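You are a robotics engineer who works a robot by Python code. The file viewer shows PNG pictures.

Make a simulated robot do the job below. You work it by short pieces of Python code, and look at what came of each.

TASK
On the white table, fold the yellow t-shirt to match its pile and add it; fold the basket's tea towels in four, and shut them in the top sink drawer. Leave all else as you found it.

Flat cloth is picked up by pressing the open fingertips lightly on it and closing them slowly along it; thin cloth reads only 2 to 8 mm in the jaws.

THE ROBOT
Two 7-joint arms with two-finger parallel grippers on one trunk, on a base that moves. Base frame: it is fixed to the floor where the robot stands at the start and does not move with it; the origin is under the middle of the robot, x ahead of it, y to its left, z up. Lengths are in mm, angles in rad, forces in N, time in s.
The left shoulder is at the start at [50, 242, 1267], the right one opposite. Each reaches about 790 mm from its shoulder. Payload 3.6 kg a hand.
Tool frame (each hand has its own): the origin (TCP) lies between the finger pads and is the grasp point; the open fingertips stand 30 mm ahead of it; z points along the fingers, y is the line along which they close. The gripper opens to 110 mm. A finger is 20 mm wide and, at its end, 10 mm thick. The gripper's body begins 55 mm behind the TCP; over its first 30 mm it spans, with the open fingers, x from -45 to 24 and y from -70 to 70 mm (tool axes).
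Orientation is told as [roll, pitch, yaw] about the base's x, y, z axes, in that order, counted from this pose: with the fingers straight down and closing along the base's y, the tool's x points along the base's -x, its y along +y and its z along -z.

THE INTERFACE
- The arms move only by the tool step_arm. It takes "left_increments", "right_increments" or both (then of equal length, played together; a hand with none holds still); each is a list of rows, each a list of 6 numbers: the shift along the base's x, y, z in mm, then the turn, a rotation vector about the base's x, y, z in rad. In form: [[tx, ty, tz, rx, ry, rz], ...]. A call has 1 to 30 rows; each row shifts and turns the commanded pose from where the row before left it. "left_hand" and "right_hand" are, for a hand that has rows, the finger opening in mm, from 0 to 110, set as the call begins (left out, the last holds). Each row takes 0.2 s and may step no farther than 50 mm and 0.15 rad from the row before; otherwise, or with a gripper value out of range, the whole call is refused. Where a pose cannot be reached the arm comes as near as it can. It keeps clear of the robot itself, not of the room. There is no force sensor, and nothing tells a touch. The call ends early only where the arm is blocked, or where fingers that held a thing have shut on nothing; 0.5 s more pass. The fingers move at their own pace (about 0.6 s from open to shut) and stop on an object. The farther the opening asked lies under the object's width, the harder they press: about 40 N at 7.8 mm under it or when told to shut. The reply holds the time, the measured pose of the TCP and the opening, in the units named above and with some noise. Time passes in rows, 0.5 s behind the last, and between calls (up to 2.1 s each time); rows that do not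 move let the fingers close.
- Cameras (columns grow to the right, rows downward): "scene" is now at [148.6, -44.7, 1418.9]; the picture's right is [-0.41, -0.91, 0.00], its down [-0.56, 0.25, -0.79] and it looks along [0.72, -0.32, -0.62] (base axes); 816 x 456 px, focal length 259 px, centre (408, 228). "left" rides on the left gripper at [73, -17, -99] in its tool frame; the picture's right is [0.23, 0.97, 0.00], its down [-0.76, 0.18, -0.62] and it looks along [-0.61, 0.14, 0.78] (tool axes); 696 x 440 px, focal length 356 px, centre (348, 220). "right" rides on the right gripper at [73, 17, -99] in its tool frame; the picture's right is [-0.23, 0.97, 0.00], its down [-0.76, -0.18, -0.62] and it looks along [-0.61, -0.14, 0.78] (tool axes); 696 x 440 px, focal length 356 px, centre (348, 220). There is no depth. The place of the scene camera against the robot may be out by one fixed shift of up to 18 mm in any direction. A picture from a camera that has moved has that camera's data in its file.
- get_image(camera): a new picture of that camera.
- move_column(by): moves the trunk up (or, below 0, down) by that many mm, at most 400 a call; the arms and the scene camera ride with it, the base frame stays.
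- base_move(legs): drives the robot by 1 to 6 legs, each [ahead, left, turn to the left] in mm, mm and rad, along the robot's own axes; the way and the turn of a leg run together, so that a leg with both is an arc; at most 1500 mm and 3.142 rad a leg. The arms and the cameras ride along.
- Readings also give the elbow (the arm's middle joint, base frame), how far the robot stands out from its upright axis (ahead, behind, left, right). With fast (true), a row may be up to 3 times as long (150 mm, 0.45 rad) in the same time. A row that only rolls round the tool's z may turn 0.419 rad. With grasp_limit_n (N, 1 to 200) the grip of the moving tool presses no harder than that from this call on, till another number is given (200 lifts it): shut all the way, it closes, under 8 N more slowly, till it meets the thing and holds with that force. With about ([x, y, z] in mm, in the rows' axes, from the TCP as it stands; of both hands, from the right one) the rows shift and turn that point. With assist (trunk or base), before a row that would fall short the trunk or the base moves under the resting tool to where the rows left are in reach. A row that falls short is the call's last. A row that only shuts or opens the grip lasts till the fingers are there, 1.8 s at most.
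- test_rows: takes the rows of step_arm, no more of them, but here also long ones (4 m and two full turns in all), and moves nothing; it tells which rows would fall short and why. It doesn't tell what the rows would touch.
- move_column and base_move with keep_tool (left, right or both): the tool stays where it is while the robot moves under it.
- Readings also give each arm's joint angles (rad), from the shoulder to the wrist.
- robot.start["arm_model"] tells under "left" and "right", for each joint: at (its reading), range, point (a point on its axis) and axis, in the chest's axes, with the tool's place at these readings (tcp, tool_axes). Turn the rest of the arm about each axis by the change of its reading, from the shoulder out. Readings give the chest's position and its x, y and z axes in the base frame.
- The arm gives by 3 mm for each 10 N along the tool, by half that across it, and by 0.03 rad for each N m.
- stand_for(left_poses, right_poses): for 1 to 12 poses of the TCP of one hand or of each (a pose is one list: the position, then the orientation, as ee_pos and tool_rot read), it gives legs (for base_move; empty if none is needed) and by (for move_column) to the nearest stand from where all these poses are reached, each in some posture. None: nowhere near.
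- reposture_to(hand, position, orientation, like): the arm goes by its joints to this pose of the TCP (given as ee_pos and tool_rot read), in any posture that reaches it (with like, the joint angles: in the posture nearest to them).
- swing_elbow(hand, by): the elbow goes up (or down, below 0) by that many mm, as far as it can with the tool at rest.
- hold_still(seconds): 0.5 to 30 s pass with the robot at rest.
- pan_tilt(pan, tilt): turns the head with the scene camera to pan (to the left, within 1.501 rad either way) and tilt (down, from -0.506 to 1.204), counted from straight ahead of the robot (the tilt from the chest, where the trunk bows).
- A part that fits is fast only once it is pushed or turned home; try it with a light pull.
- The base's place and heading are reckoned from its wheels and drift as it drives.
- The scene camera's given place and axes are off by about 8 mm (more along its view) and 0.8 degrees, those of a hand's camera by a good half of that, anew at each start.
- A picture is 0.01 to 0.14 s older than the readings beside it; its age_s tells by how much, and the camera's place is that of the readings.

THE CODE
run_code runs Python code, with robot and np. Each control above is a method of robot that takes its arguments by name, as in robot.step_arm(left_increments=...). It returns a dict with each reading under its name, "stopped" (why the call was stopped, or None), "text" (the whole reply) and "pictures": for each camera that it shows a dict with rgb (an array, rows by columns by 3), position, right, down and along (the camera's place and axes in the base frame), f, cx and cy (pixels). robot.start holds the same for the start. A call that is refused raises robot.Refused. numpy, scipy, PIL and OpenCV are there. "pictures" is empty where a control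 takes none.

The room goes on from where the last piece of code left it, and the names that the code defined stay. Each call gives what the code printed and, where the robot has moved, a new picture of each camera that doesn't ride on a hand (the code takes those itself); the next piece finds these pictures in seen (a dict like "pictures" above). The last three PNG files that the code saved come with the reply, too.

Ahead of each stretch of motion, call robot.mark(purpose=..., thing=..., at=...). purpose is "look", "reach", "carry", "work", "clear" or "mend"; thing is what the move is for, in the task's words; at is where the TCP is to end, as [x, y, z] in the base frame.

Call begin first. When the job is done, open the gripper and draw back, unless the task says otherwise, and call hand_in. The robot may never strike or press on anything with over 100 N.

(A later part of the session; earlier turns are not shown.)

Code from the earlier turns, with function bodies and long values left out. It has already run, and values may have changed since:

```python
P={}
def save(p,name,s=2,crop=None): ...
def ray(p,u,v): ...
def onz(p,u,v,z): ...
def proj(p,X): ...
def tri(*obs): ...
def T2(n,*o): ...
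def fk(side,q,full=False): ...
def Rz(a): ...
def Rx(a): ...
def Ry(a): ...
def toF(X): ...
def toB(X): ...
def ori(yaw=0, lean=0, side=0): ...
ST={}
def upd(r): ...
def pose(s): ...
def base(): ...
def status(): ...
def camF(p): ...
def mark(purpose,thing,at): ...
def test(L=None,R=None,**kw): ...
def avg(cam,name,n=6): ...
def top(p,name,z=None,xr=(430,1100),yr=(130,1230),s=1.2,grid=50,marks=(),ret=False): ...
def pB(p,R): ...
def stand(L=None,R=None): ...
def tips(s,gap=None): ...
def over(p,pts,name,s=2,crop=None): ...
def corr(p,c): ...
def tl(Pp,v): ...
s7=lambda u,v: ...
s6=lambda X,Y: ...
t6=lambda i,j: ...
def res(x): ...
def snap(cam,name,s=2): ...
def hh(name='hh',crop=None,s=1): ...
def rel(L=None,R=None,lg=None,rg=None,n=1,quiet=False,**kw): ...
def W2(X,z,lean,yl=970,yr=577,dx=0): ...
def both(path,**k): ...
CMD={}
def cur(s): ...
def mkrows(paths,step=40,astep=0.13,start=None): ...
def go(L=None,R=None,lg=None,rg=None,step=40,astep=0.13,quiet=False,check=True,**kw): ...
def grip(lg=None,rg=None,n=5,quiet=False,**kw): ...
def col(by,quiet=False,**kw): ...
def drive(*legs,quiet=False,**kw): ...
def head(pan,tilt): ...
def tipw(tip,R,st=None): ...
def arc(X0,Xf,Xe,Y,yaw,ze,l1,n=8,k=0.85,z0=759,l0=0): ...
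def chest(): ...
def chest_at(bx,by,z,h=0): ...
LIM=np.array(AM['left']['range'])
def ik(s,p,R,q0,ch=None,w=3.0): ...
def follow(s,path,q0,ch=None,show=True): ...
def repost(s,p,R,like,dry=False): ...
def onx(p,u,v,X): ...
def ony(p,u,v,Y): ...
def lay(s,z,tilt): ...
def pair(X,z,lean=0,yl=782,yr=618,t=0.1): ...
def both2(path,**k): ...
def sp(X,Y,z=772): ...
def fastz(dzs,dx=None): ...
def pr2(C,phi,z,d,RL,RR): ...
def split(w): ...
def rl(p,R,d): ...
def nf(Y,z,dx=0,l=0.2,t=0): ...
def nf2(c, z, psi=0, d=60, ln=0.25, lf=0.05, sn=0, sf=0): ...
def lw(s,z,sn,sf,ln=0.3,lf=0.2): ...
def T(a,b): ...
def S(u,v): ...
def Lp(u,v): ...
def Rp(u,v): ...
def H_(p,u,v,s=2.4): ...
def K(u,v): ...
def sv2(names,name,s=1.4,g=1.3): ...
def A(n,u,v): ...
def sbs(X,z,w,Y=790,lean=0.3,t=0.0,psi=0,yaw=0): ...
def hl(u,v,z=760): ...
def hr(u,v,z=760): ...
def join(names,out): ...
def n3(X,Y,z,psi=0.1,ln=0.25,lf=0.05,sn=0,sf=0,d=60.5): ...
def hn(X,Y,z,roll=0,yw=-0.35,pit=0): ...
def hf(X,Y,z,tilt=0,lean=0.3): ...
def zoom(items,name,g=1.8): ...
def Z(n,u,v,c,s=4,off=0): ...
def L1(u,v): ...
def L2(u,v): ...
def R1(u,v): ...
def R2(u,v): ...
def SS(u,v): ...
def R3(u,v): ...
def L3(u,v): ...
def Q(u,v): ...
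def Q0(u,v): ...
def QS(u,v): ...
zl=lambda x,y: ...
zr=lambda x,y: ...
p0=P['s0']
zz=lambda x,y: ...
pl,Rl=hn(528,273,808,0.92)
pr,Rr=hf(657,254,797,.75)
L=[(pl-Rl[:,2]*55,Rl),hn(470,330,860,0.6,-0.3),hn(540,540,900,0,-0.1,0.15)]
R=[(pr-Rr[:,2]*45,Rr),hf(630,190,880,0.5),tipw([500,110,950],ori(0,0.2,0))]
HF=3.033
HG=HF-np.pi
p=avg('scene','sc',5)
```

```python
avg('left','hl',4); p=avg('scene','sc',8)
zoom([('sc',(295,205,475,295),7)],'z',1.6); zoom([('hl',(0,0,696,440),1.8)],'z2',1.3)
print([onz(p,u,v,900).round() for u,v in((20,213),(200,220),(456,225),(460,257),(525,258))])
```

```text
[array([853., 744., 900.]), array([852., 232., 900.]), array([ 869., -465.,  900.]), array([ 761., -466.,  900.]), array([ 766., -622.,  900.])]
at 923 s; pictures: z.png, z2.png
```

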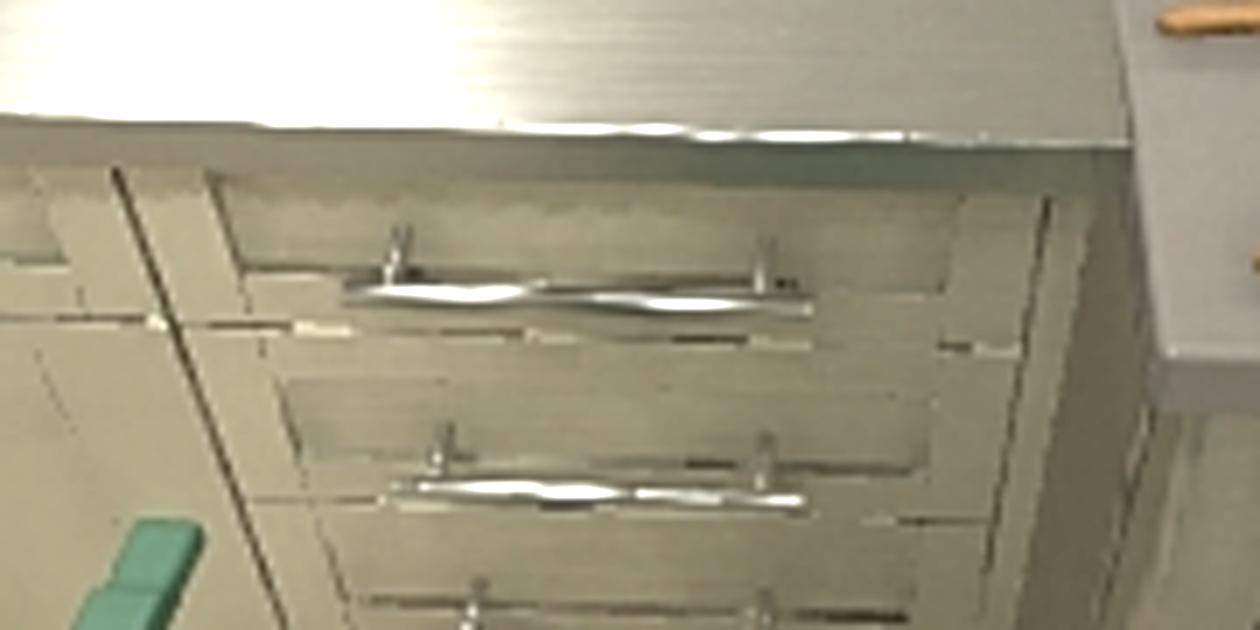

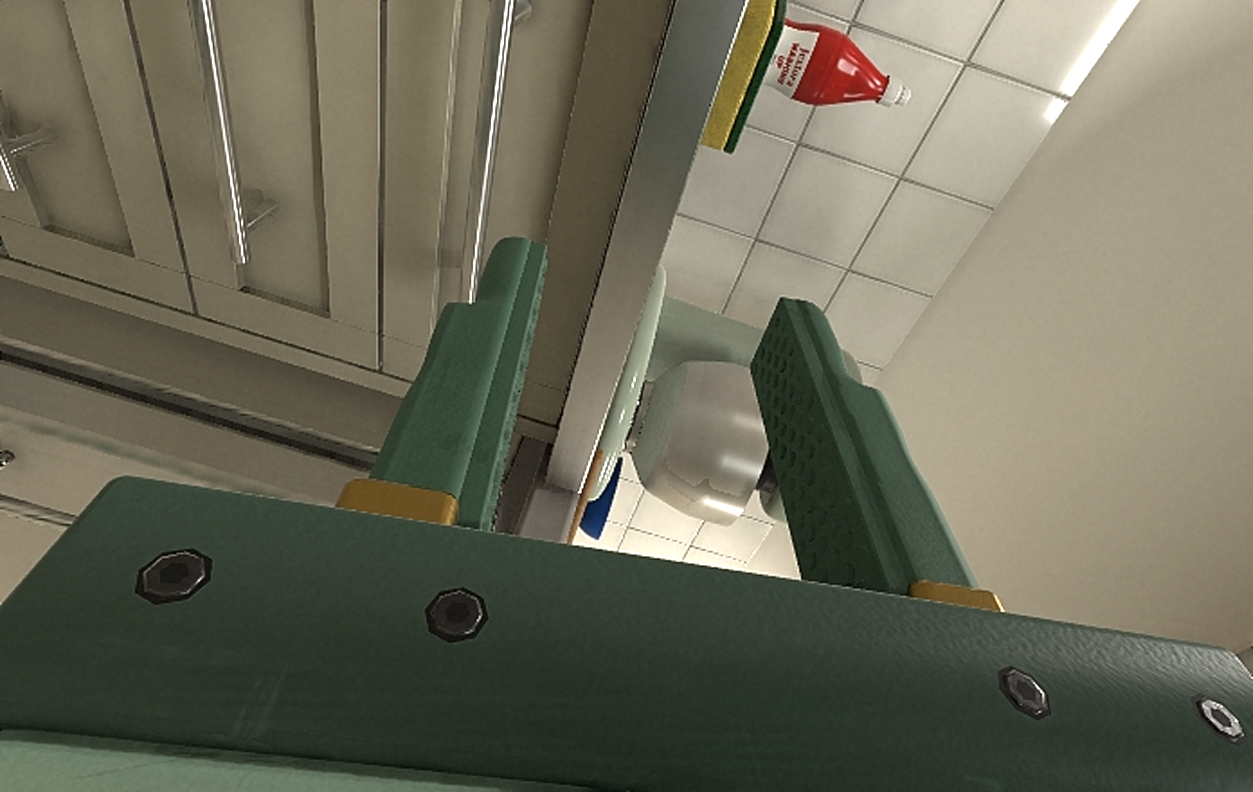

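```python
zs=lambda x,y:(295+x/7,205+y/7); zl=lambda x,y:(x/1.8,y/1.8)
pl=P['hl']
print('left post at bar',tri((p,*zs(393,290)),(pl,*zl(506,20))))
print('2nd handle right end',tri((p,*zs(805,500)),(pl,*zl(241,263))))
print('drawer1 lower right corner',tri((p,*zs(1020,352)),(pl,*zl(380,369))))
print('drawer2 lower right corner',tri((p,*zs(992,522)),(pl,*zl(194,314))))
def planeline(pa,a,b,pb,c):
    n=np.cross(ray(pa,*a),ray(pa,*b)); d=ray(pb,*c); o=np.array(pb['position']); return o+d*((np.array(pa['position'])-o)@n)/(d@n)
for c in ((343,291),(577,298),(812,306)): print('bar',planeline(pl,zl(509,0),zl(471,300),p,zs(*c)))
for c in ((175,322),(1020,352)): print('gap',planeline(pl,zl(384,0),zl(380,369),p,zs(*c)))
for c in ((0,115),(1130,145)): print('ctop',planeline(pl,zl(745,0),zl(585,480),p,zs(*c)))
for c in ((0,165),(1130,195)): print('cbot',planeline(pl,zl(673,0),zl(548,480),p,zs(*c)))
```

```text
left post at bar (array([ 872.4, -158.4,  792.5]), [array([-1.4, -1.1]), array([-4.3,  4.8])])
2nd handle right end (array([ 871.7, -344.4,  636.3]), [array([0.1, 0.3]), array([ 0.8, -0.5])])
drawer1 lower right corner (array([ 913.1, -444.1,  710.6]), [array([-0.1, -0.2]), array([-0.4,  0.3])])
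drawer2 lower right corner (array([ 916.8, -445.4,  553.3]), [array([0.2, 0.4]), array([ 0.9, -0.6])])
bar [ 860.9 -144.5  799.5]
bar [ 864.7 -244.2  796.3]
bar [ 867.9 -345.   793.3]
gap [899.7 -42.9 723.9]
gap [ 911.5 -444.1  711.7]
ctop [855.4 -30.7 904.9]
ctop [ 868.4 -466.4  898.2]
cbot [857.8 -20.3 874. ]
cbot [ 868.3 -470.4  870.1]
at 923 s; pictures: none, as the robot has not moved
```

```python
def hd(X,Y,z,pit=0.25,yw=0.028,back=10):
    # bar at (X,Y,z), held 'back' mm ahead of the TCP
    R=Rz(yw)@ori(-np.pi/2,np.pi/2-pit,0); return (np.array([X,Y,z],float)-R[:,2]*back,R)
print(test([hd(790,-246,810),hd(865,-244,796)])[:300])
b=base()
for cz in (1255,1200,1150,1100):
    print(cz); follow('left',[hd(790,-246,810),hd(865,-244,796),hd(750,-247,796),hd(650,-250,796)],ST['left_joint angles'],chest_at(b[0],b[1],cz,b[2]))
```

```text
every row is in reach
1255
[ 780. -246.  812.] err 0 [0.98, 0.2, -1.93, 1.13, -0.16, -1.34, 1.0] elb [ 491.  -59. 1049.] wr [ 596. -251.  860.]
[ 855. -244.  798.] err 0 [0.98, -0.07, -2.03, 0.48, -0.28, -0.92, 1.11] elb [ 493. -144. 1048.] wr [ 671. -249.  846.]
[ 740. -247.  798.] err 0 [0.9, 0.24, -1.9, 1.22, -0.2, -1.44, 1.01] elb [ 473.  -48. 1032.] wr [ 556. -252.  845.]
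[ 640. -250.  798.] err 0 [0.74, 0.35, -1.87, 1.51, -0.24, -1.72, 1.02] elb [ 429.  -17. 1007.] wr [ 456. -255.  845.]
1200
[ 780. -246.  812.] err 0 [1.08, 0.33, -1.86, 1.45, -0.06, -1.49, 0.88] elb [ 511.  -20. 1012.] wr [ 596. -251.  859.]
[ 855. -244.  798.] err 0 [1.14, 0.17, -1.91, 1.04, -0.11, -1.19, 0.91] elb [ 530.  -68. 1021.] wr [ 671. -249.  846.]
[ 740. -247.  798.] err 0 [0.99, 0.36, -1.84, 1.53, -0.1, -1.59, 0.9] elb [492. -12. 993.] wr [ 556. -252.  845.]
[ 640. -250.  798.] err 0 [0.81, 0.44, -1.83, 1.78, -0.16, -1.86, 0.92] elb [445.   9. 962.] wr [ 456. -255.  845.]
1150
[ 780. -246.  812.] err 0 [1.16, 0.41, -1.79, 1.68, 0.04, -1.61, 0.79] elb [527.   5. 974.] wr [ 596. -251.  859.]
[ 855. -244.  798.] err 0 [1.24, 0.29, -1.83, 1.34, -0.0, -1.33, 0.79] elb [550. -29. 988.] wr [ 671. -249.  846.]
[ 740. -247.  798.] err 0 [1.06, 0.44, -1.78, 1.76, -0.02, -1.71, 0.81] elb [507.  12. 953.] wr [ 556. -252.  845.]
[ 640. -250.  798.] err 0 [0.86, 0.49, -1.79, 2.0, -0.09, -1.98, 0.83] elb [459.  25. 917.] wr [ 456. -255.  845.]
1100
[ 780. -246.  812.] err 0 [1.22, 0.47, -1.71, 1.89, 0.13, -1.74, 0.7] elb [543.  24. 932.] wr [ 596. -251.  859.]
[ 855. -244.  798.] err 0 [1.32, 0.38, -1.75, 1.58, 0.1, -1.46, 0.69] elb [566.  -1. 951.] wr [ 671. -249.  846.]
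[ 740. -247.  798.] err 0 [1.12, 0.49, -1.71, 1.97, 0.08, -1.83, 0.72] elb [522.  28. 909.] wr [ 556. -252.  845.]
[ 640. -250.  798.] err 0 [0.9, 0.52, -1.73, 2.19, -0.02, -2.11, 0.75] elb [473.  33. 867.] wr [ 456. -255.  845.]
at 923 s; pictures: scene
```

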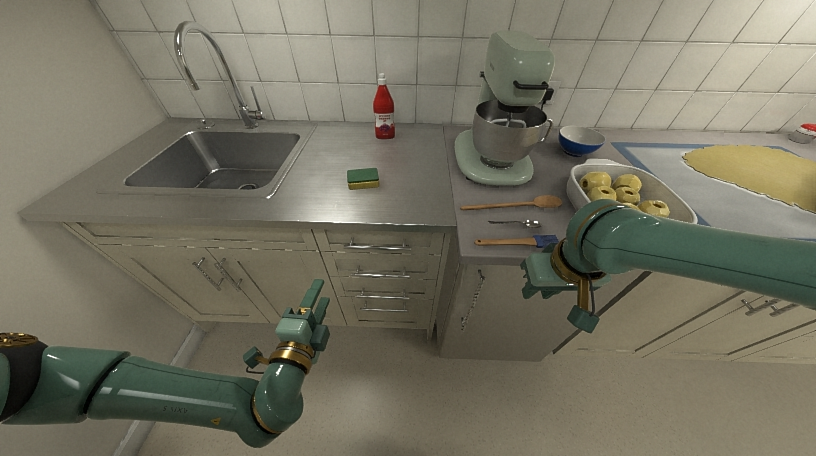

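```python
mark('reach','top sink drawer',[855,-244,798])
go([hd(730,-225,835),hd(805,-245,808)],None,lg=46)
avg('left','hl2',3); p=avg('scene','sc2',3)
zoom([('hl2',(0,0,696,440),1.8)],'z2',1.3)
```

```text
left [ 796.  -245.8  810.5] rpy [1.32, 0.0, -1.55] gap 45.7 elb [ 494.2  -67.8 1049.9] q [0.99, 0.18, -1.93, 1.05, -0.18, -1.28, 1.0]
right [ 625.8 -579.4  979.7] rpy [-0.0, -0.2, 0.05] gap 26.0 elb [ 466.  -841.6 1203.2] q [1.36, 1.07, -1.55, 2.24, 1.63, -1.68, 1.71]
base [219.108, -352.63, 0.055] chest [ 253.1 -350.4 1255.4] bow 0.094 t 925.3 stopped None
at 925 s; pictures: scene, z2.png
```

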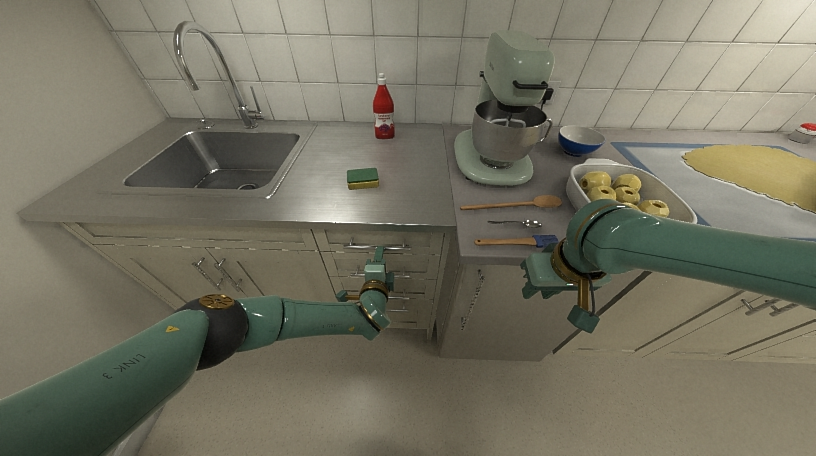

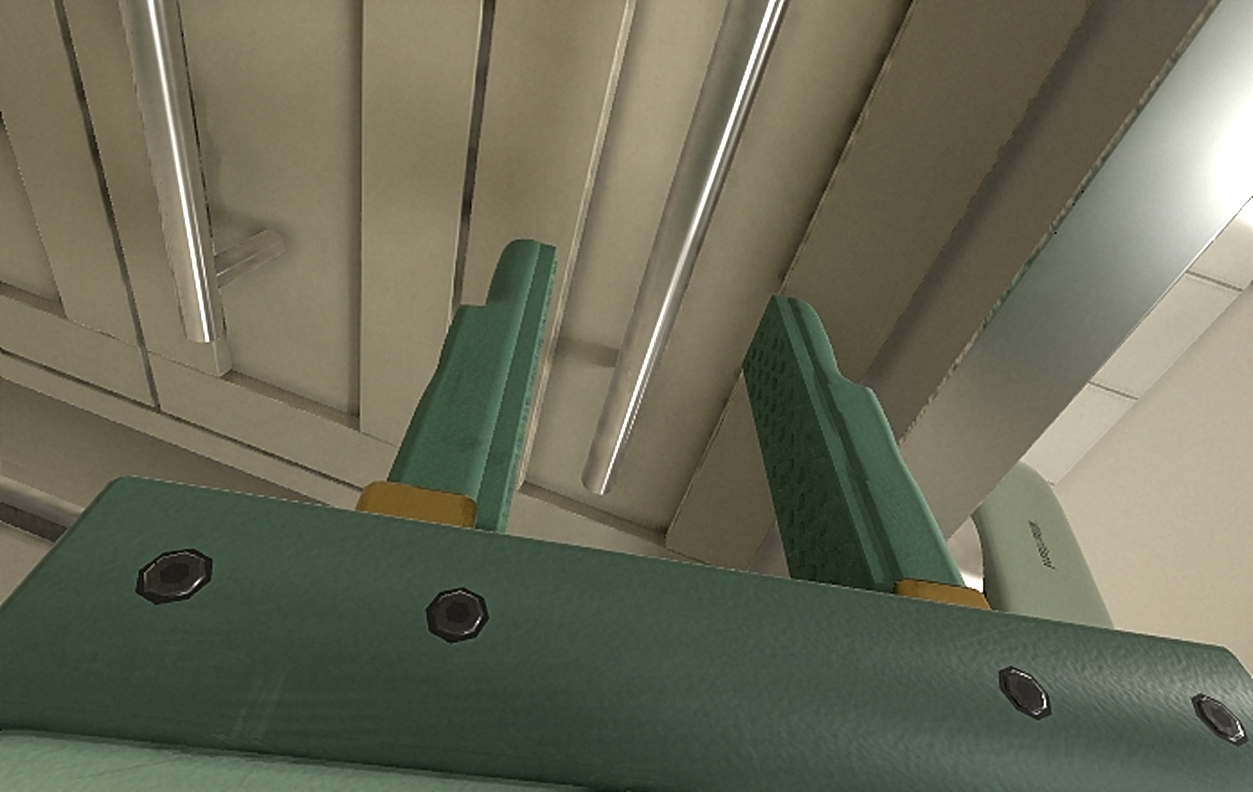

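```python
p2=P['hl2']; ps_=P['sc']
for c in ((343,291),(577,298),(812,306)): print('bar',planeline(p2,zl(757,0),zl(598,487),ps_,zs(*c)))
print('right end',tri((ps_,*zs(812,306)),(p2,*zl(598,487))))
print('2nd end',tri((pl,*zl(241,263)),(p2,*zl(203,338))))
print('gap',[planeline(p2,zl(486,0),zl(455,320),ps_,zs(*c)) for c in ((175,322),(1020,352))])
```

```text
bar [ 858.8 -145.4  802.1]
bar [ 861.3 -245.   800.5]
bar [ 863.4 -345.1  798.9]
right end (array([ 866.4, -343.9,  797.6]), [array([-0.4, -0.5]), array([-2.3,  1.9])])
2nd end (array([ 879. , -351.1,  629.5]), [array([-0.1, -0.2]), array([0.2, 0.3])])
gap [array([897.3, -44.3, 726.9]), array([ 902.6, -442.7,  723. ])]
at 925 s; pictures: none, as the robot has not moved
```

```python
yd=0.02
go([hd(863,-245,799,yw=yd)],None,step=20,quiet=True)
grip(0,None,n=5,grasp_limit_n=30)
mark('work','top sink drawer',[450,-253,801])
def barX(): 
    p,R=pose('left'); return p+R[:,2]*10
print(barX())
go([hd(823,-245.8,799,yw=yd)],None,step=10); print(barX())
snap('left','hl2',0); zoom([('hl2',(0,0,696,440),1.4)],'z2',1.3)
```

```text
left [ 854.7 -245.9  802.7] rpy [1.32, 0.01, -1.55] gap 11.9 elb [ 495.3 -134.  1049.1] q [0.98, -0.04, -1.98, 0.55, -0.3, -0.95, 1.07]
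right [ 625.8 -579.5  979.7] rpy [-0.0, -0.2, 0.05] gap 26.0 elb [ 466.  -841.6 1203.2] q [1.36, 1.07, -1.55, 2.24, 1.63, -1.68, 1.71]
base [219.108, -352.63, 0.055] chest [ 253.1 -350.4 1255.4] bow 0.094 t 929.1 stopped None
[ 864.4 -245.7  800.2]
left [ 814.4 -246.6  802.1] rpy [1.32, 0.01, -1.55] gap 11.9 elb [ 496.7  -90.6 1050.1] q [0.99, 0.1, -1.97, 0.88, -0.2, -1.18, 1.04]
right [ 625.6 -579.6  979.7] rpy [-0.0, -0.2, 0.05] gap 26.0 elb [ 466.  -841.6 1203.2] q [1.36, 1.07, -1.55, 2.24, 1.63, -1.67, 1.71]
base [219.009, -352.641, 0.055] chest [ 252.8 -350.7 1255.8] bow 0.093 t 930.5 stopped None
[ 824.1 -246.3  799.6]
at 931 s; pictures: scene, z2.png
```

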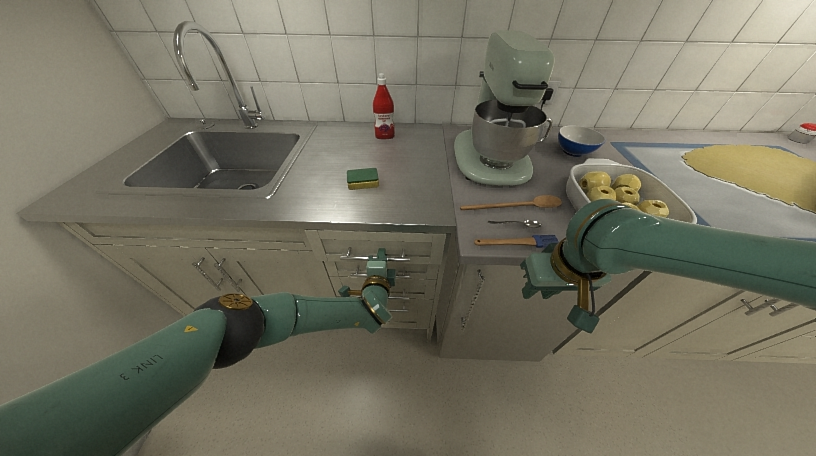

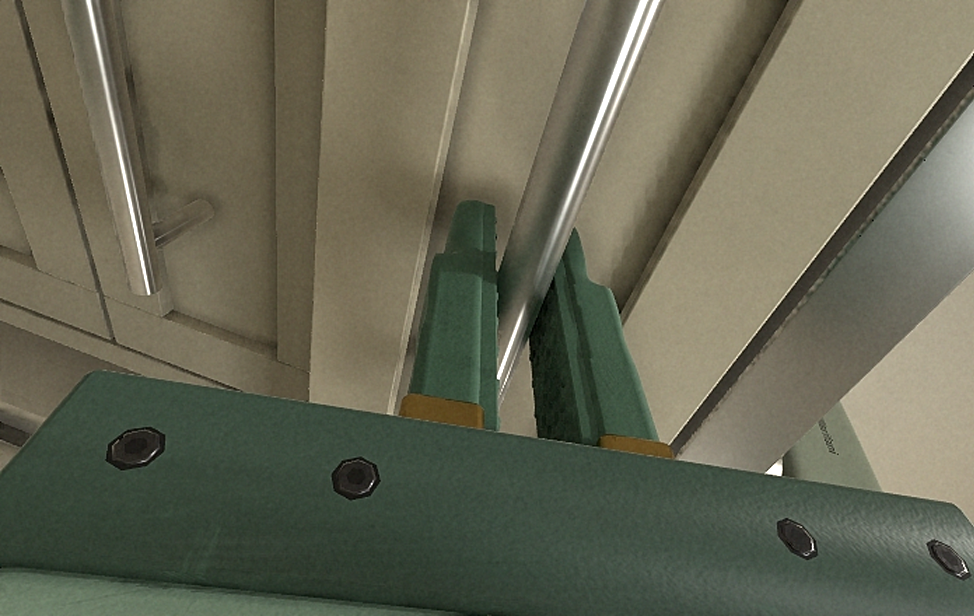

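```python
b=base(); d=Rz(-b[2])@Rz(yd)@np.array([-200,0,0])
drive([d[0],d[1],0]); print(barX())
p=avg('scene','sc',3); save(p,'sc',1.5); snap('left','hl2',0); zoom([('hl2',(0,0,696,440),1.4)],'z2',1.3)
```

```text
left [ 611.5 -249.   801.9] rpy [1.32, 0.01, -1.55] gap 11.9 elb [ 293.8  -92.4 1051. ] q [1.0, 0.1, -1.97, 0.89, -0.2, -1.18, 1.04]
right [ 422.  -581.9  979.6] rpy [0.0, -0.2, 0.05] gap 26.0 elb [ 261.  -843.8 1203.2] q [1.36, 1.07, -1.55, 2.24, 1.63, -1.67, 1.71]
base [10.405, -351.945, 0.051] chest [  49.7 -352.5 1255.6] bow 0.094 t 937.8 stopped None
[ 621.2 -248.8  799.4]
at 938 s; pictures: scene, sc.png, z2.png
```

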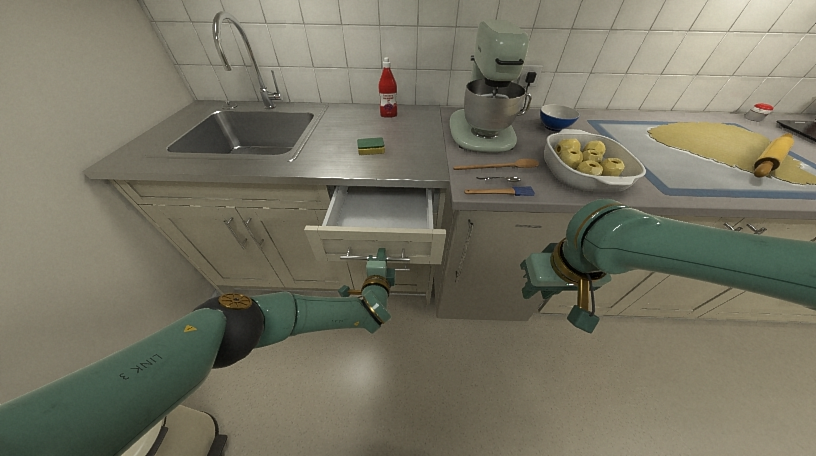

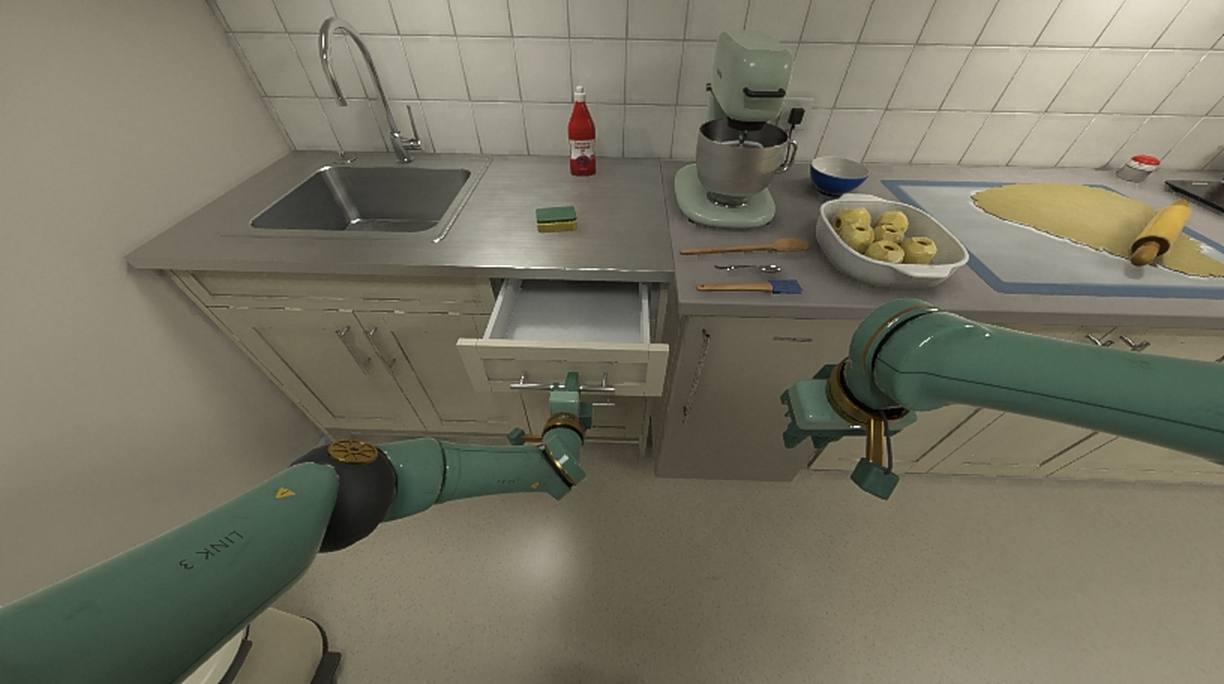

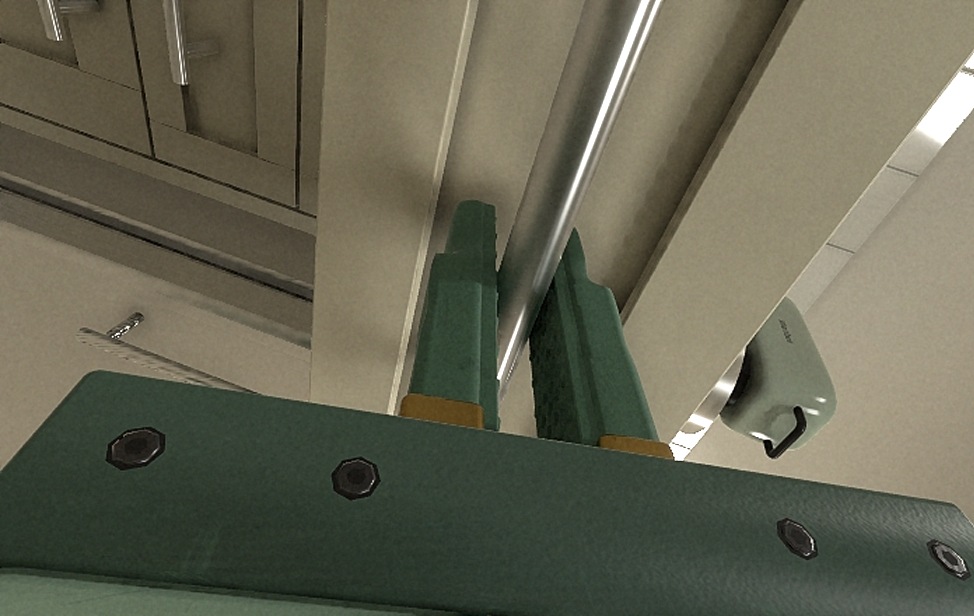

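```python
x0,y0,_=barX()
for X in (570,530,500,475,455):
    go([hd(X,y0+(X-x0)*yd,799,yw=yd)],None,step=20 if X>550 else 12,quiet=True); bx=barX(); print(X,bx,ST['left_finger_gap'])
    if bx[0]-X>4: break
p=avg('scene','sc',3); save(p,'sc',1.5); snap('left','hl2',0); zoom([('hl2',(0,0,696,440),1.4)],'z2',1.3)
```

```text
570 [ 569.6 -249.9  798.8] 11.7
530 [ 530.4 -250.8  798.5] 11.7
500 [ 500.4 -251.5  798.5] 11.7
475 [ 475.8 -252.1  798.5] 11.7
455 [ 455.  -252.6  798.5] 11.7
at 943 s; pictures: scene, sc.png, z2.png
```

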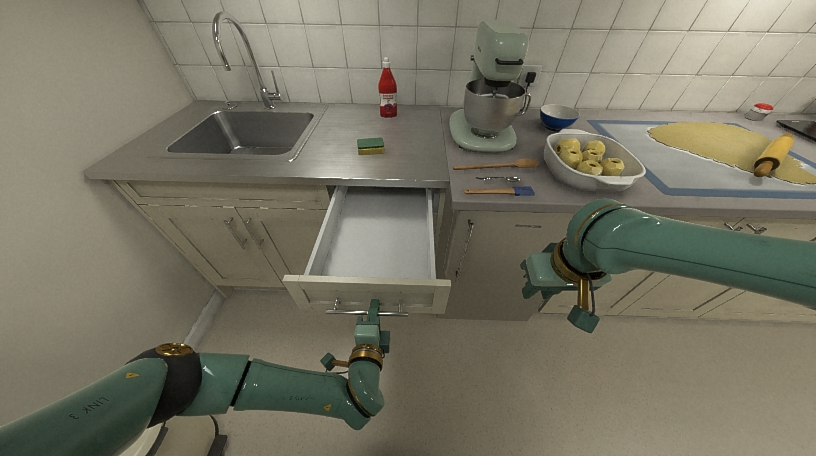

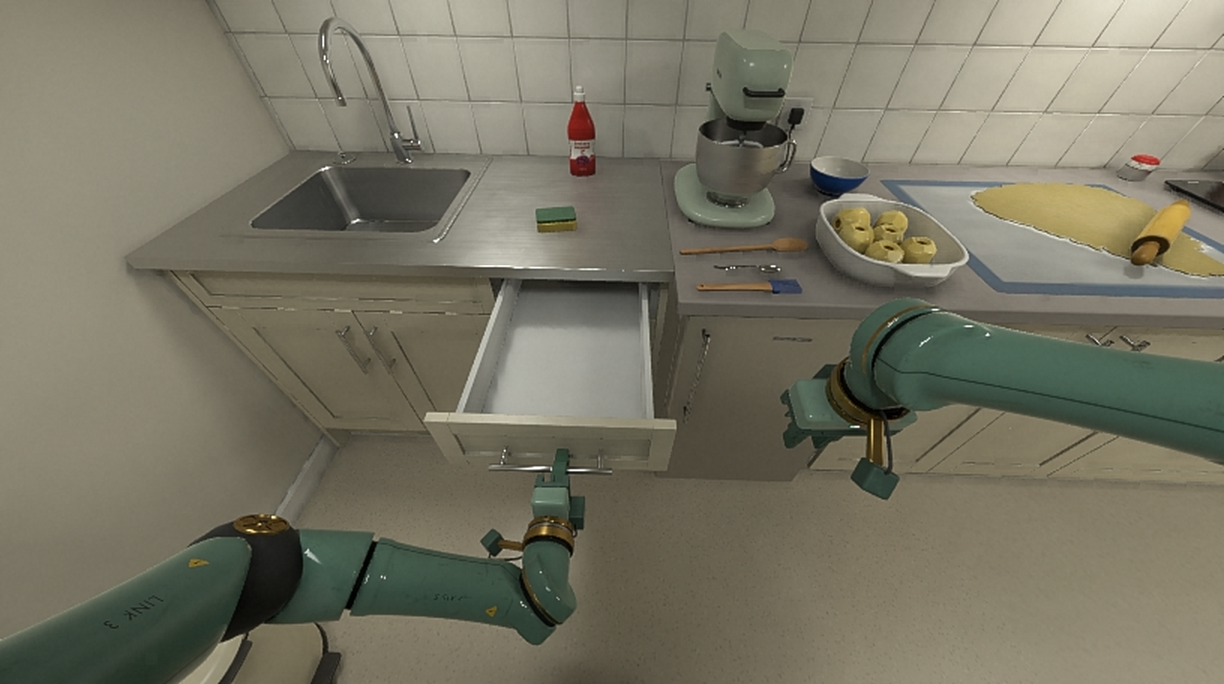

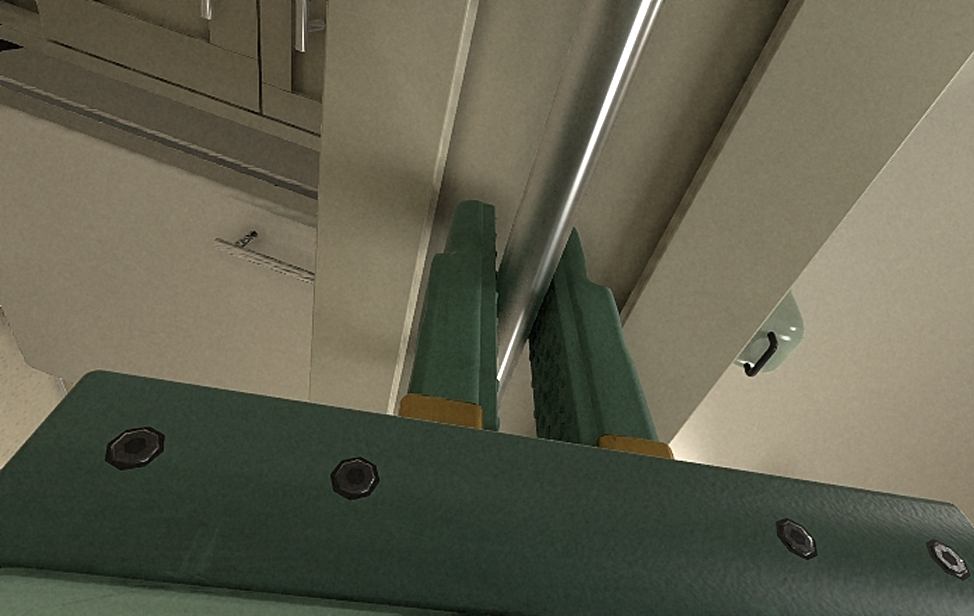

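```python
p=avg('scene','drw',10); zoom([('drw',(275,175,465,325),6)],'z',1.4); print(p['position'])
```

```text
[ 169.5 -357.3 1397.6]
at 943 s; pictures: z.png
```

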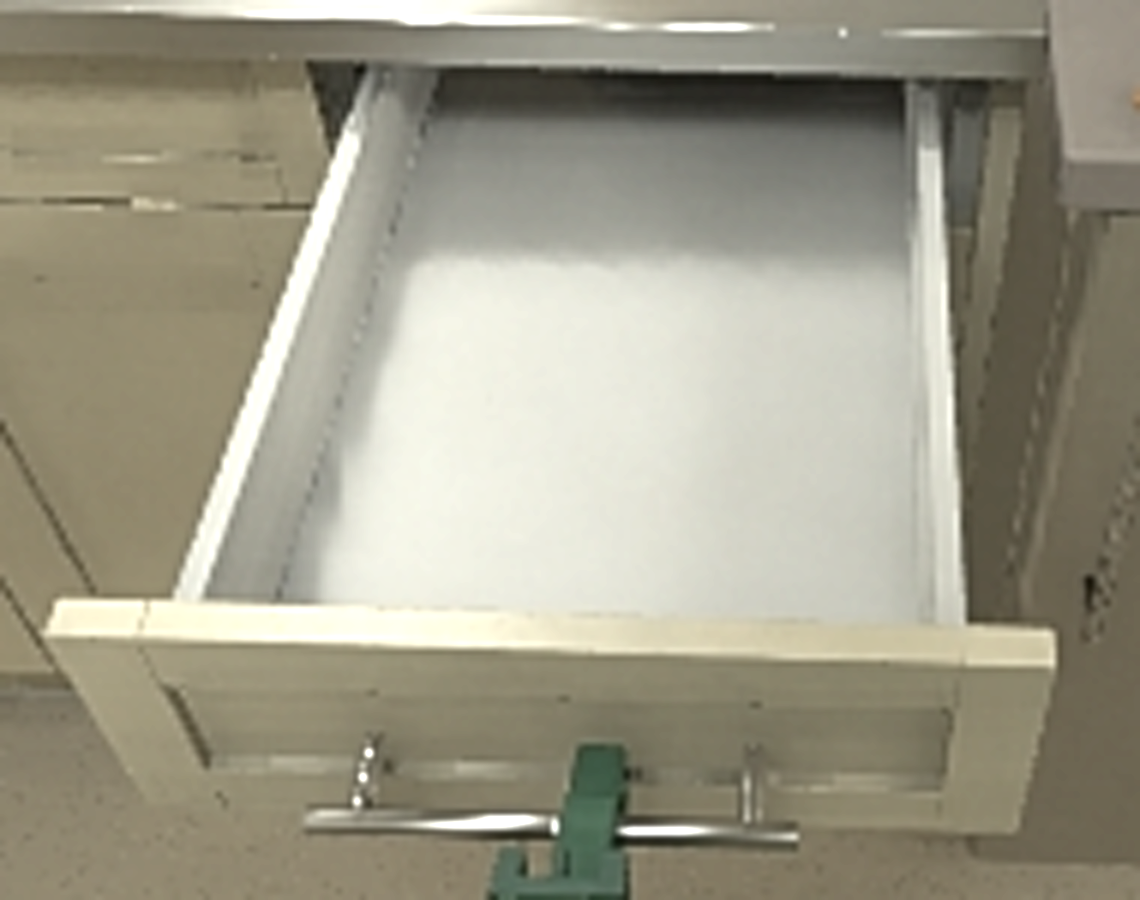

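```python
zd=lambda x,y:(275+x/6,175+y/6)
print('bar',[onz(p,*zd(*q),799).round() for q in((305,822),(798,838))])
for z in (865,872,880): print('panel top',z,[onz(p,*zd(*q),z).round() for q in((46,633),(1056,668),(57,599),(1054,632))])
for z in (830,840,850,860):
    a=onz(p,*zd(200,598),z); b=onz(p,*zd(938,622),z); a2=onz(p,*zd(378,85),z); b2=onz(p,*zd(917,90),z)
    print('wall inner top',z,a.round(),b.round(),(a[1]+b[1])/2,a2.round(),b2.round())
for z in (730,740,750,760,770):
    a=onz(p,*zd(277,598),z); b=onz(p,*zd(921,622),z); a2=onz(p,*zd(432,100),z); b2=onz(p,*zd(905,110),z)
    print('floor',z,a.round(),b.round(),a[1]-b[1],a2.round(),b2.round())
```

```text
bar [array([ 451., -149.,  799.]), array([ 453., -349.,  799.])]
panel top 865 [array([493., -49., 865.]), array([ 496., -448.,  865.]), array([509., -47., 865.]), array([ 513., -448.,  865.])]
panel top 872 [array([489., -53., 872.]), array([ 492., -447.,  872.]), array([505., -51., 872.]), array([ 508., -447.,  872.])]
panel top 880 [array([484., -57., 880.]), array([ 487., -446.,  880.]), array([500., -56., 880.]), array([ 503., -446.,  880.])]
wall inner top 830 [535. -88. 830.] [ 538. -405.  830.] -246.58095459504784 [893. -82. 830.] [ 905. -400.  830.]
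wall inner top 840 [528. -93. 840.] [ 531. -404.  840.] -248.53094467221328 [880. -87. 840.] [ 892. -399.  840.]
wall inner top 850 [522. -97. 850.] [ 525. -404.  850.] -250.48093474937872 [868. -92. 850.] [ 879. -399.  850.]
wall inner top 860 [ 516. -102.  860.] [ 518. -403.  860.] -252.43092482654413 [855. -97. 860.] [ 866. -398.  860.]
floor 730 [601. -79. 730.] [ 602. -405.  730.] 325.96469814206955 [1006.  -74.  730.] [1012. -399.  730.]
floor 740 [595. -83. 740.] [ 596. -405.  740.] 321.0818438948257 [993. -79. 740.] [ 999. -399.  740.]
floor 750 [588. -88. 750.] [ 589. -404.  750.] 316.19898964758175 [981. -83. 750.] [ 986. -398.  750.]
floor 760 [582. -92. 760.] [ 583. -403.  760.] 311.3161354003379 [968. -87. 760.] [ 974. -397.  760.]
floor 770 [575. -96. 770.] [ 576. -402.  770.] 306.433281153094 [956. -91. 770.] [ 961. -397.  770.]
at 943 s; pictures: none, as the robot has not moved
```

```python
def hp(X,Y,z,pit,d=70,psi=0,toe=0):
    c=np.array([X,Y,z],float); V=Rz(psi)@np.array([0,1.,0])
    return tipw(c+V*d,Rz(psi)@ori(-np.pi/2,np.pi/2-pit,-toe)),tipw(c-V*d,Rz(psi)@ori(np.pi/2,np.pi/2-pit,toe))
ch=chest_at(0,0,1255,0)
w=[hp(450,0,930,1.0),hp(510,0,767,1.0),hp(448,0,767,1.0),hp(400,0,810,0.6),hp(360,0,755,0.0),hp(432,0,755,0),hp(420,0,900,0.3),hp(450,0,1020,1.1),hp(680,0,950,1.2),hp(520,0,790,1.1)]
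for i,s in enumerate(('left','right')):
    print(s); 
    q0=ST[s+'_joint angles']
    follow(s,[x[i] for x in w],q0,ch)
print(LIM)
```

```text
left
[434.  70. 955.] err 0 [1.17, 0.48, -1.54, 2.08, 1.17, -1.97, 0.64] elb [ 310.  359. 1117.] wr [ 331.   70. 1115.]
[494.  70. 792.] err 0 [1.03, 0.33, -1.7, 1.47, 0.72, -1.32, 0.34] elb [ 296.  317. 1069.] wr [391.  70. 952.]
[432.  70. 792.] err 0 [0.95, 0.4, -1.72, 1.69, 0.67, -1.5, 0.5] elb [ 276.  336. 1054.] wr [329.  70. 952.]
[375.  70. 827.] err 0 [0.75, 0.44, -1.78, 1.89, 0.19, -1.86, 0.81] elb [ 229.  347. 1016.] wr [219.  70. 934.]
[330.  70. 755.] err 0 [0.47, 0.19, -1.95, 1.16, -0.4, -2.07, 1.4] elb [159. 274. 960.] wr [140.  70. 755.]
[402.  70. 755.] err 0 [0.6, 0.14, -1.97, 1.03, -0.38, -1.9, 1.39] elb [194. 259. 974.] wr [212.  70. 755.]
[391.  70. 909.] err 0 [0.8, 0.45, -1.8, 2.01, 0.05, -2.08, 0.88] elb [ 239.  351. 1026.] wr [210.  70. 965.]
[ 436.   70. 1047.] err 0 [1.29, 0.45, -1.31, 2.12, 1.65, -2.27, 0.72] elb [ 329.  352. 1152.] wr [ 350.   70. 1216.]
[669.  70. 978.] err 0 [1.35, 0.02, -1.18, 0.73, 1.29, -1.52, -0.45] elb [ 354.  222. 1167.] wr [ 600.   70. 1155.]
[506.  70. 817.] err 0 [0.9, 0.33, -1.38, 1.46, 0.84, -1.47, 0.08] elb [ 278.  314. 1047.] wr [420.  70. 986.]
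right
[434. -70. 955.] err 0 [1.39, 0.46, -1.77, 2.08, 1.2, -1.81, 0.74] elb [ 334. -354. 1170.] wr [ 331.  -70. 1115.]
[494. -70. 792.] err 0 [1.17, 0.3, -1.91, 1.47, 0.78, -1.25, 0.47] elb [ 318. -308. 1099.] wr [391. -70. 952.]
[432. -70. 792.] err 0 [1.11, 0.36, -1.92, 1.69, 0.73, -1.44, 0.64] elb [ 304. -326. 1085.] wr [329. -70. 952.]
[375. -70. 827.] err 0 [0.88, 0.4, -1.93, 1.89, 0.31, -1.92, 0.97] elb [ 257. -338. 1036.] wr [219. -70. 934.]
[330. -70. 755.] err 0 [0.54, 0.16, -2.07, 1.16, -0.23, -2.17, 1.5] elb [ 175. -266.  965.] wr [140. -70. 755.]
[402. -70. 755.] err 0 [0.66, 0.11, -2.1, 1.03, -0.21, -1.99, 1.48] elb [ 208. -251.  981.] wr [212. -70. 755.]
[391. -70. 909.] err 0 [0.91, 0.42, -1.92, 2.02, 0.18, -2.17, 1.02] elb [ 262. -344. 1043.] wr [210. -70. 965.]
[ 436.  -70. 1047.] err 0 [1.36, 0.46, -1.39, 2.12, 1.64, -2.17, 0.72] elb [ 334. -356. 1172.] wr [ 350.  -70. 1216.]
[669. -70. 978.] err 0 [1.37, 0.03, -1.24, 0.73, 1.35, -1.5, -0.44] elb [ 355. -224. 1172.] wr [ 600.  -70. 1155.]
[506. -70. 817.] err 0 [0.95, 0.33, -1.45, 1.47, 0.87, -1.44, 0.12] elb [ 286. -316. 1057.] wr [420. -70. 986.]
[[-1.2  3. ]
 [-0.4  2.6]
 [-2.6  2.6]
 [ 0.   2.5]
 [-2.9  2.9]
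 [-2.9  2.9]
 [-3.   3. ]]
at 943 s; pictures: none, as the robot has not moved
```

```python
mark('clear','top sink drawer',[425,-260,950])
b=base(); cB=np.array([b[0],b[1],0])+Rz(b[2])@[440,0,0]
fin=hp(cB[0],cB[1],930,1.0,psi=b[2])
L=[hd(408,-253,808,yw=yd),tipw([425,-256,870],Rz(yd)@ori(-np.pi/2,np.pi/2-0.6,0)),fin[0]]
R=[cur('right'),tipw([440,-490,945],ori(0.8,0.38,0)),fin[1]]
print(test(L,R))
grip(46,None,n=2,quiet=True,grasp_limit_n=200)
go(L[:1],None,step=20,quiet=True)
go(L[1:],R[1:],lg=20,rg=20)
H=HF; CMD.clear()
mark('reach','tea towels',[440,430,955])
drive([0,40,3.05])
p=avg('scene','sc',5); save(p,'sc',1.5); top(p,'t',760,xr=(400,960),yr=(100,1200),s=1.2)
```

```text
every row is in reach
left [ 428.9 -260.9  955.4] rpy [0.57, 0.0, -1.52] gap 19.9 elb [ 272.3   13.6 1064. ] q [0.93, 0.46, -1.32, 2.14, 1.13, -2.17, 0.58]
right [ 437.  -399.7  955.4] rpy [-0.57, 0.01, 1.63] gap 20.1 elb [ 364.8 -688.6 1163. ] q [1.36, 0.45, -1.76, 2.12, 1.21, -1.88, 0.78]
base [10.504, -351.935, 0.051] chest [  48.9 -352.8 1255.8] bow 0.093 t 948.2 stopped None
left [432.5 410.  954.9] rpy [0.58, 0.0, -1.61] gap 19.9 elb [ 300.2  697.8 1064. ] q [0.93, 0.46, -1.32, 2.13, 1.12, -2.16, 0.58]
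right [427.8 270.4 955.7] rpy [-0.57, 0.0, 1.53] gap 20.1 elb [ 329.4  -11.5 1163.1] q [1.36, 0.45, -1.76, 2.12, 1.21, -1.88, 0.79]
base [11.048, 355.391, -0.039] chest [  45.7  352.6 1255.8] bow 0.093 t 955.5 stopped None
at 956 s; pictures: scene, sc.png, t.png
```

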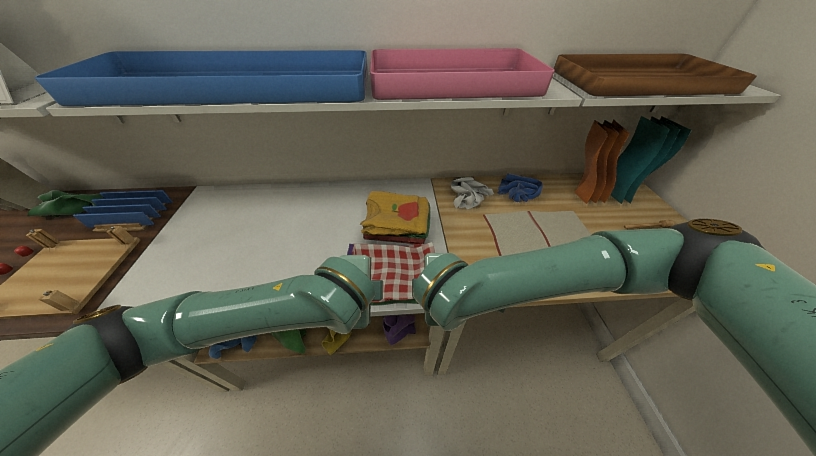

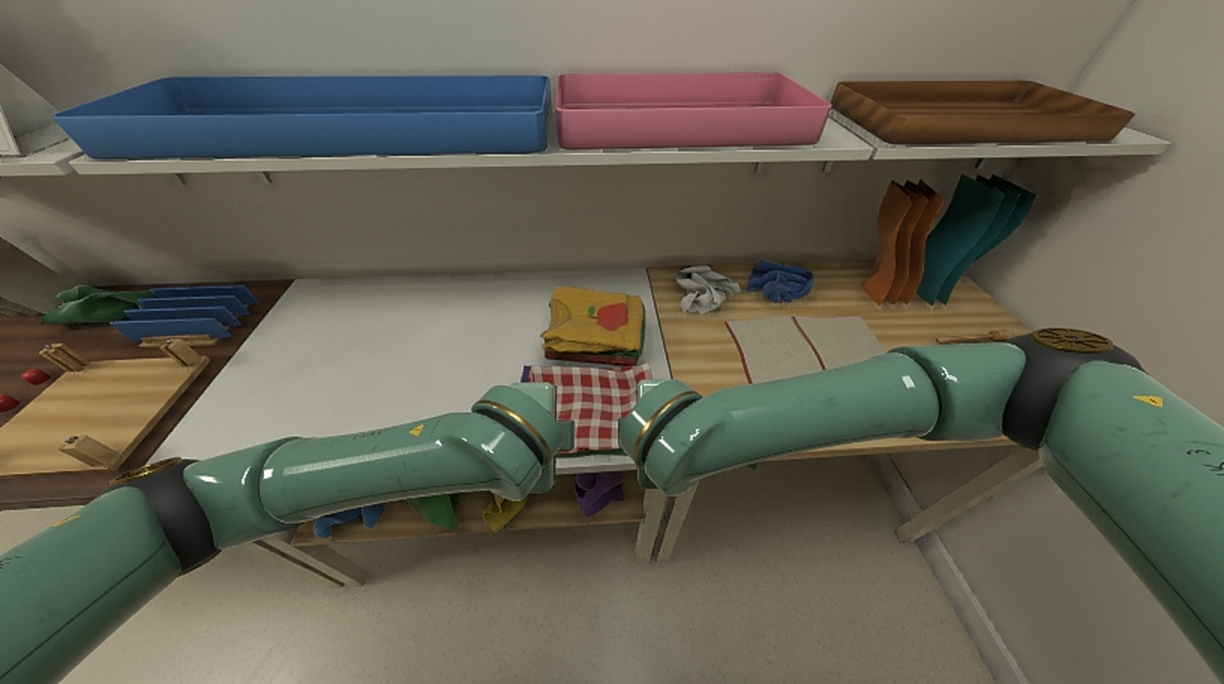

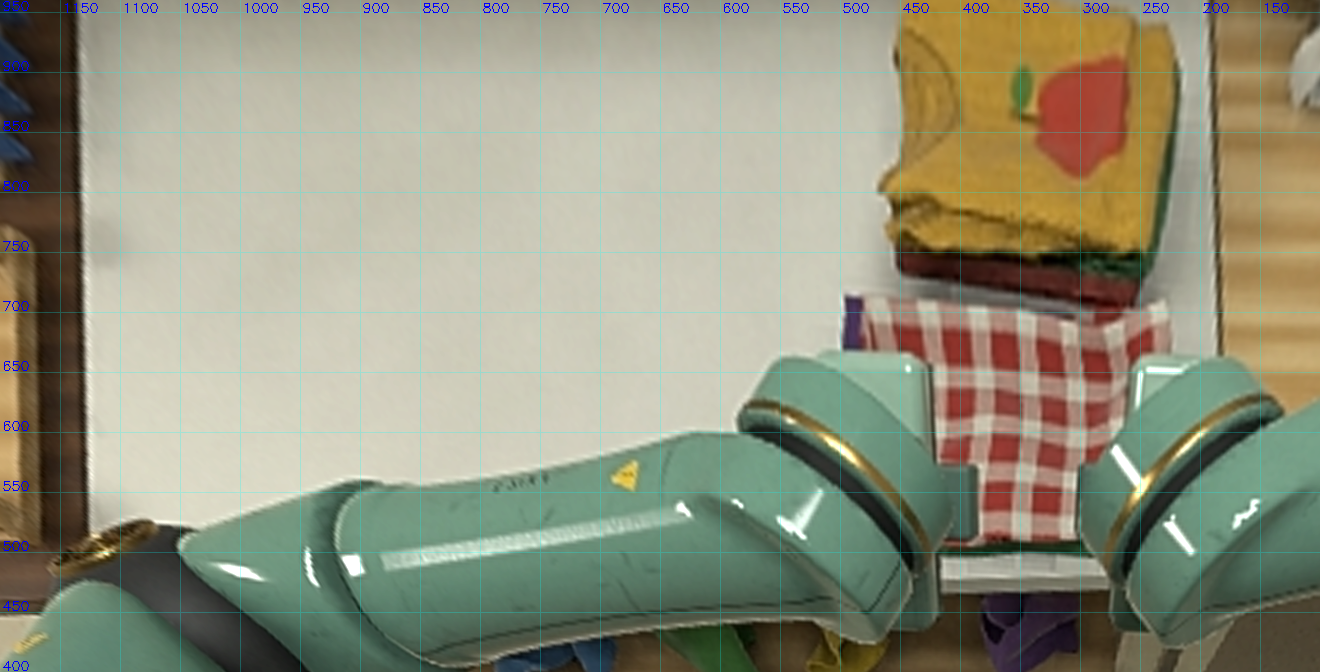

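```python
Ys=361
mark('reach','tea towels',[542,431,805])
w=[hp(535,Ys,850,1.0),hp(558,Ys,812,1.0)]
print(test(**split(w)))
go(**split(w),lg=0,rg=0,grasp_limit_n=20)
hh('hh',s=1.3)
```

```text
every row is in reach
left [541.5 430.  837.9] rpy [0.57, -0.0, -1.58] gap 0.0 elb [ 302.1  679.8 1056.1] q [0.92, 0.4, -1.38, 1.53, 0.77, -1.45, 0.13]
right [542.1 290.7 837.1] rpy [-0.57, -0.0, 1.57] gap 0.0 elb [ 328.7   48.9 1113.1] q [1.22, 0.25, -1.79, 1.41, 0.9, -1.27, 0.29]
base [11.048, 355.391, -0.041] chest [  45.6  352.3 1255.1] bow 0.094 t 957.3 stopped None
at 957 s; pictures: scene, hh.png
```

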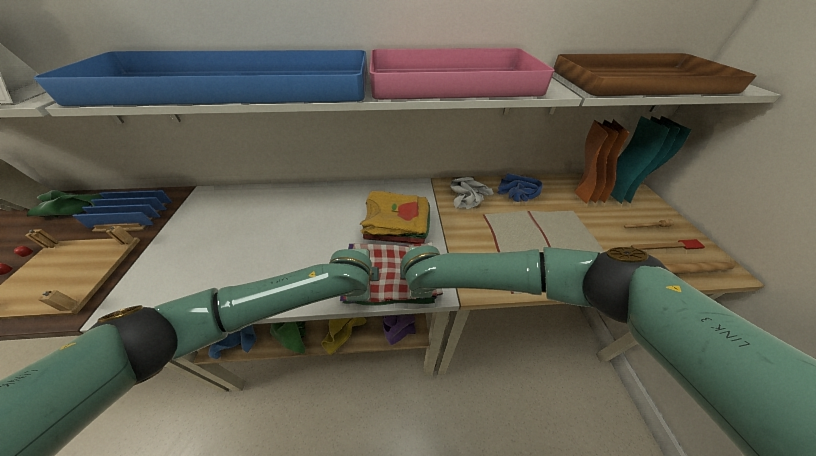

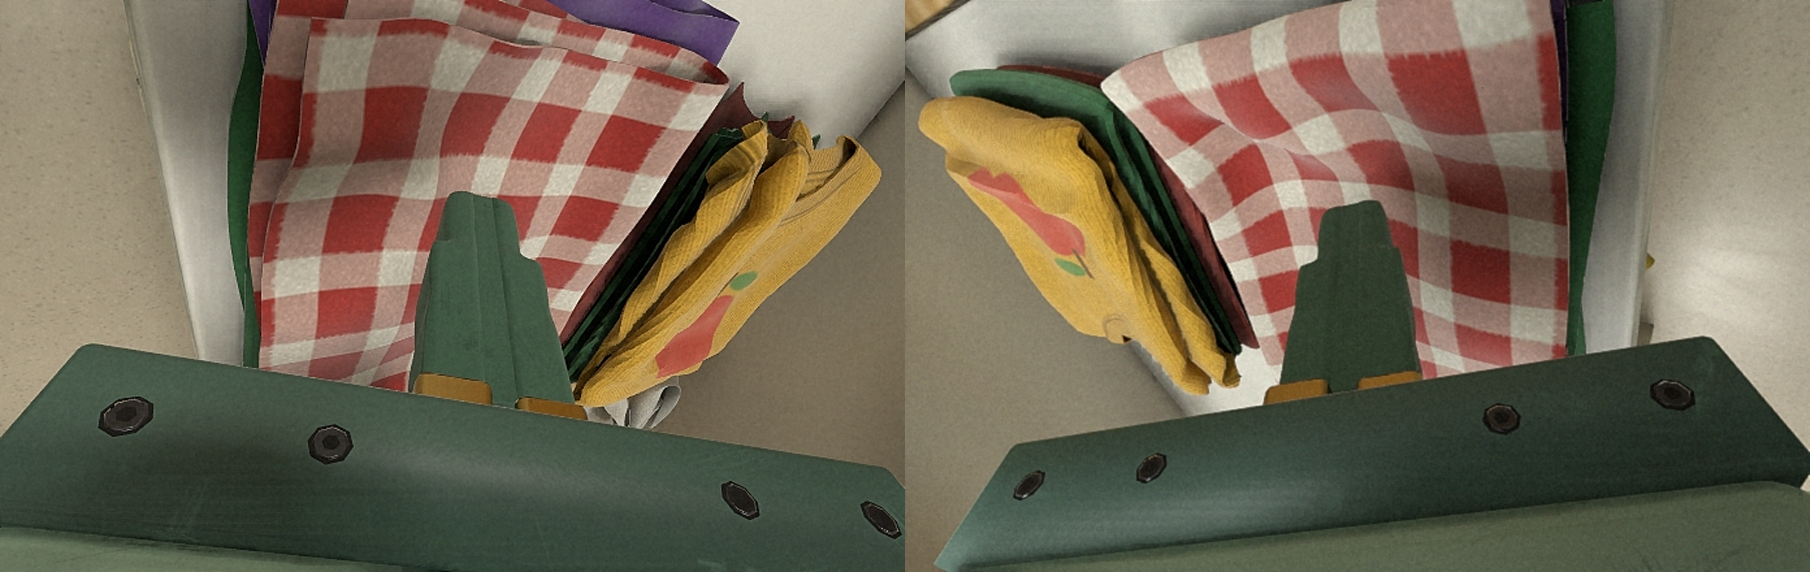

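```python
print('rim',hl(146,100,758),hl(200,350,758),hr(1655,60,758),hr(1636,330,758))
print('green',hl(229,180,761),hr(1612,120,761),'red low',hl(257,150,783),'red top',hl(285,170,792),hr(1566,150,797))
def tipz(s): p,R=pose(s); return p+R[:,2]*30
for z in (784,778,774,770):
    go(**split([hp(558,Ys,z,1.0)]),step=15,quiet=True); a,b=tipz('left'),tipz('right'); print(z,a,b)
    if min(a[2],b[2])-z>1.8: break
hh('hh',s=1.3)
```

```text
rim [482.6 443.9 758. ] [485.9 344.6 758. ] [487.1 261.4 758. ] [479.8 362.5 758. ]
green [500.7 420.7 761. ] [495.5 276.6 761. ] red low [503.8 441.3 783. ] red top [508.2 440.1 792. ] [499.7 268.7 797. ]
784 [557.9 430.3 784.1] [558.  291.4 783.9]
778 [557.6 430.2 778.2] [558.1 291.3 778.2]
774 [558.1 430.5 774.6] [557.7 291.  774.8]
770 [557.8 430.6 772.6] [558.2 290.9 773.4]
at 960 s; pictures: scene, hh.png
```

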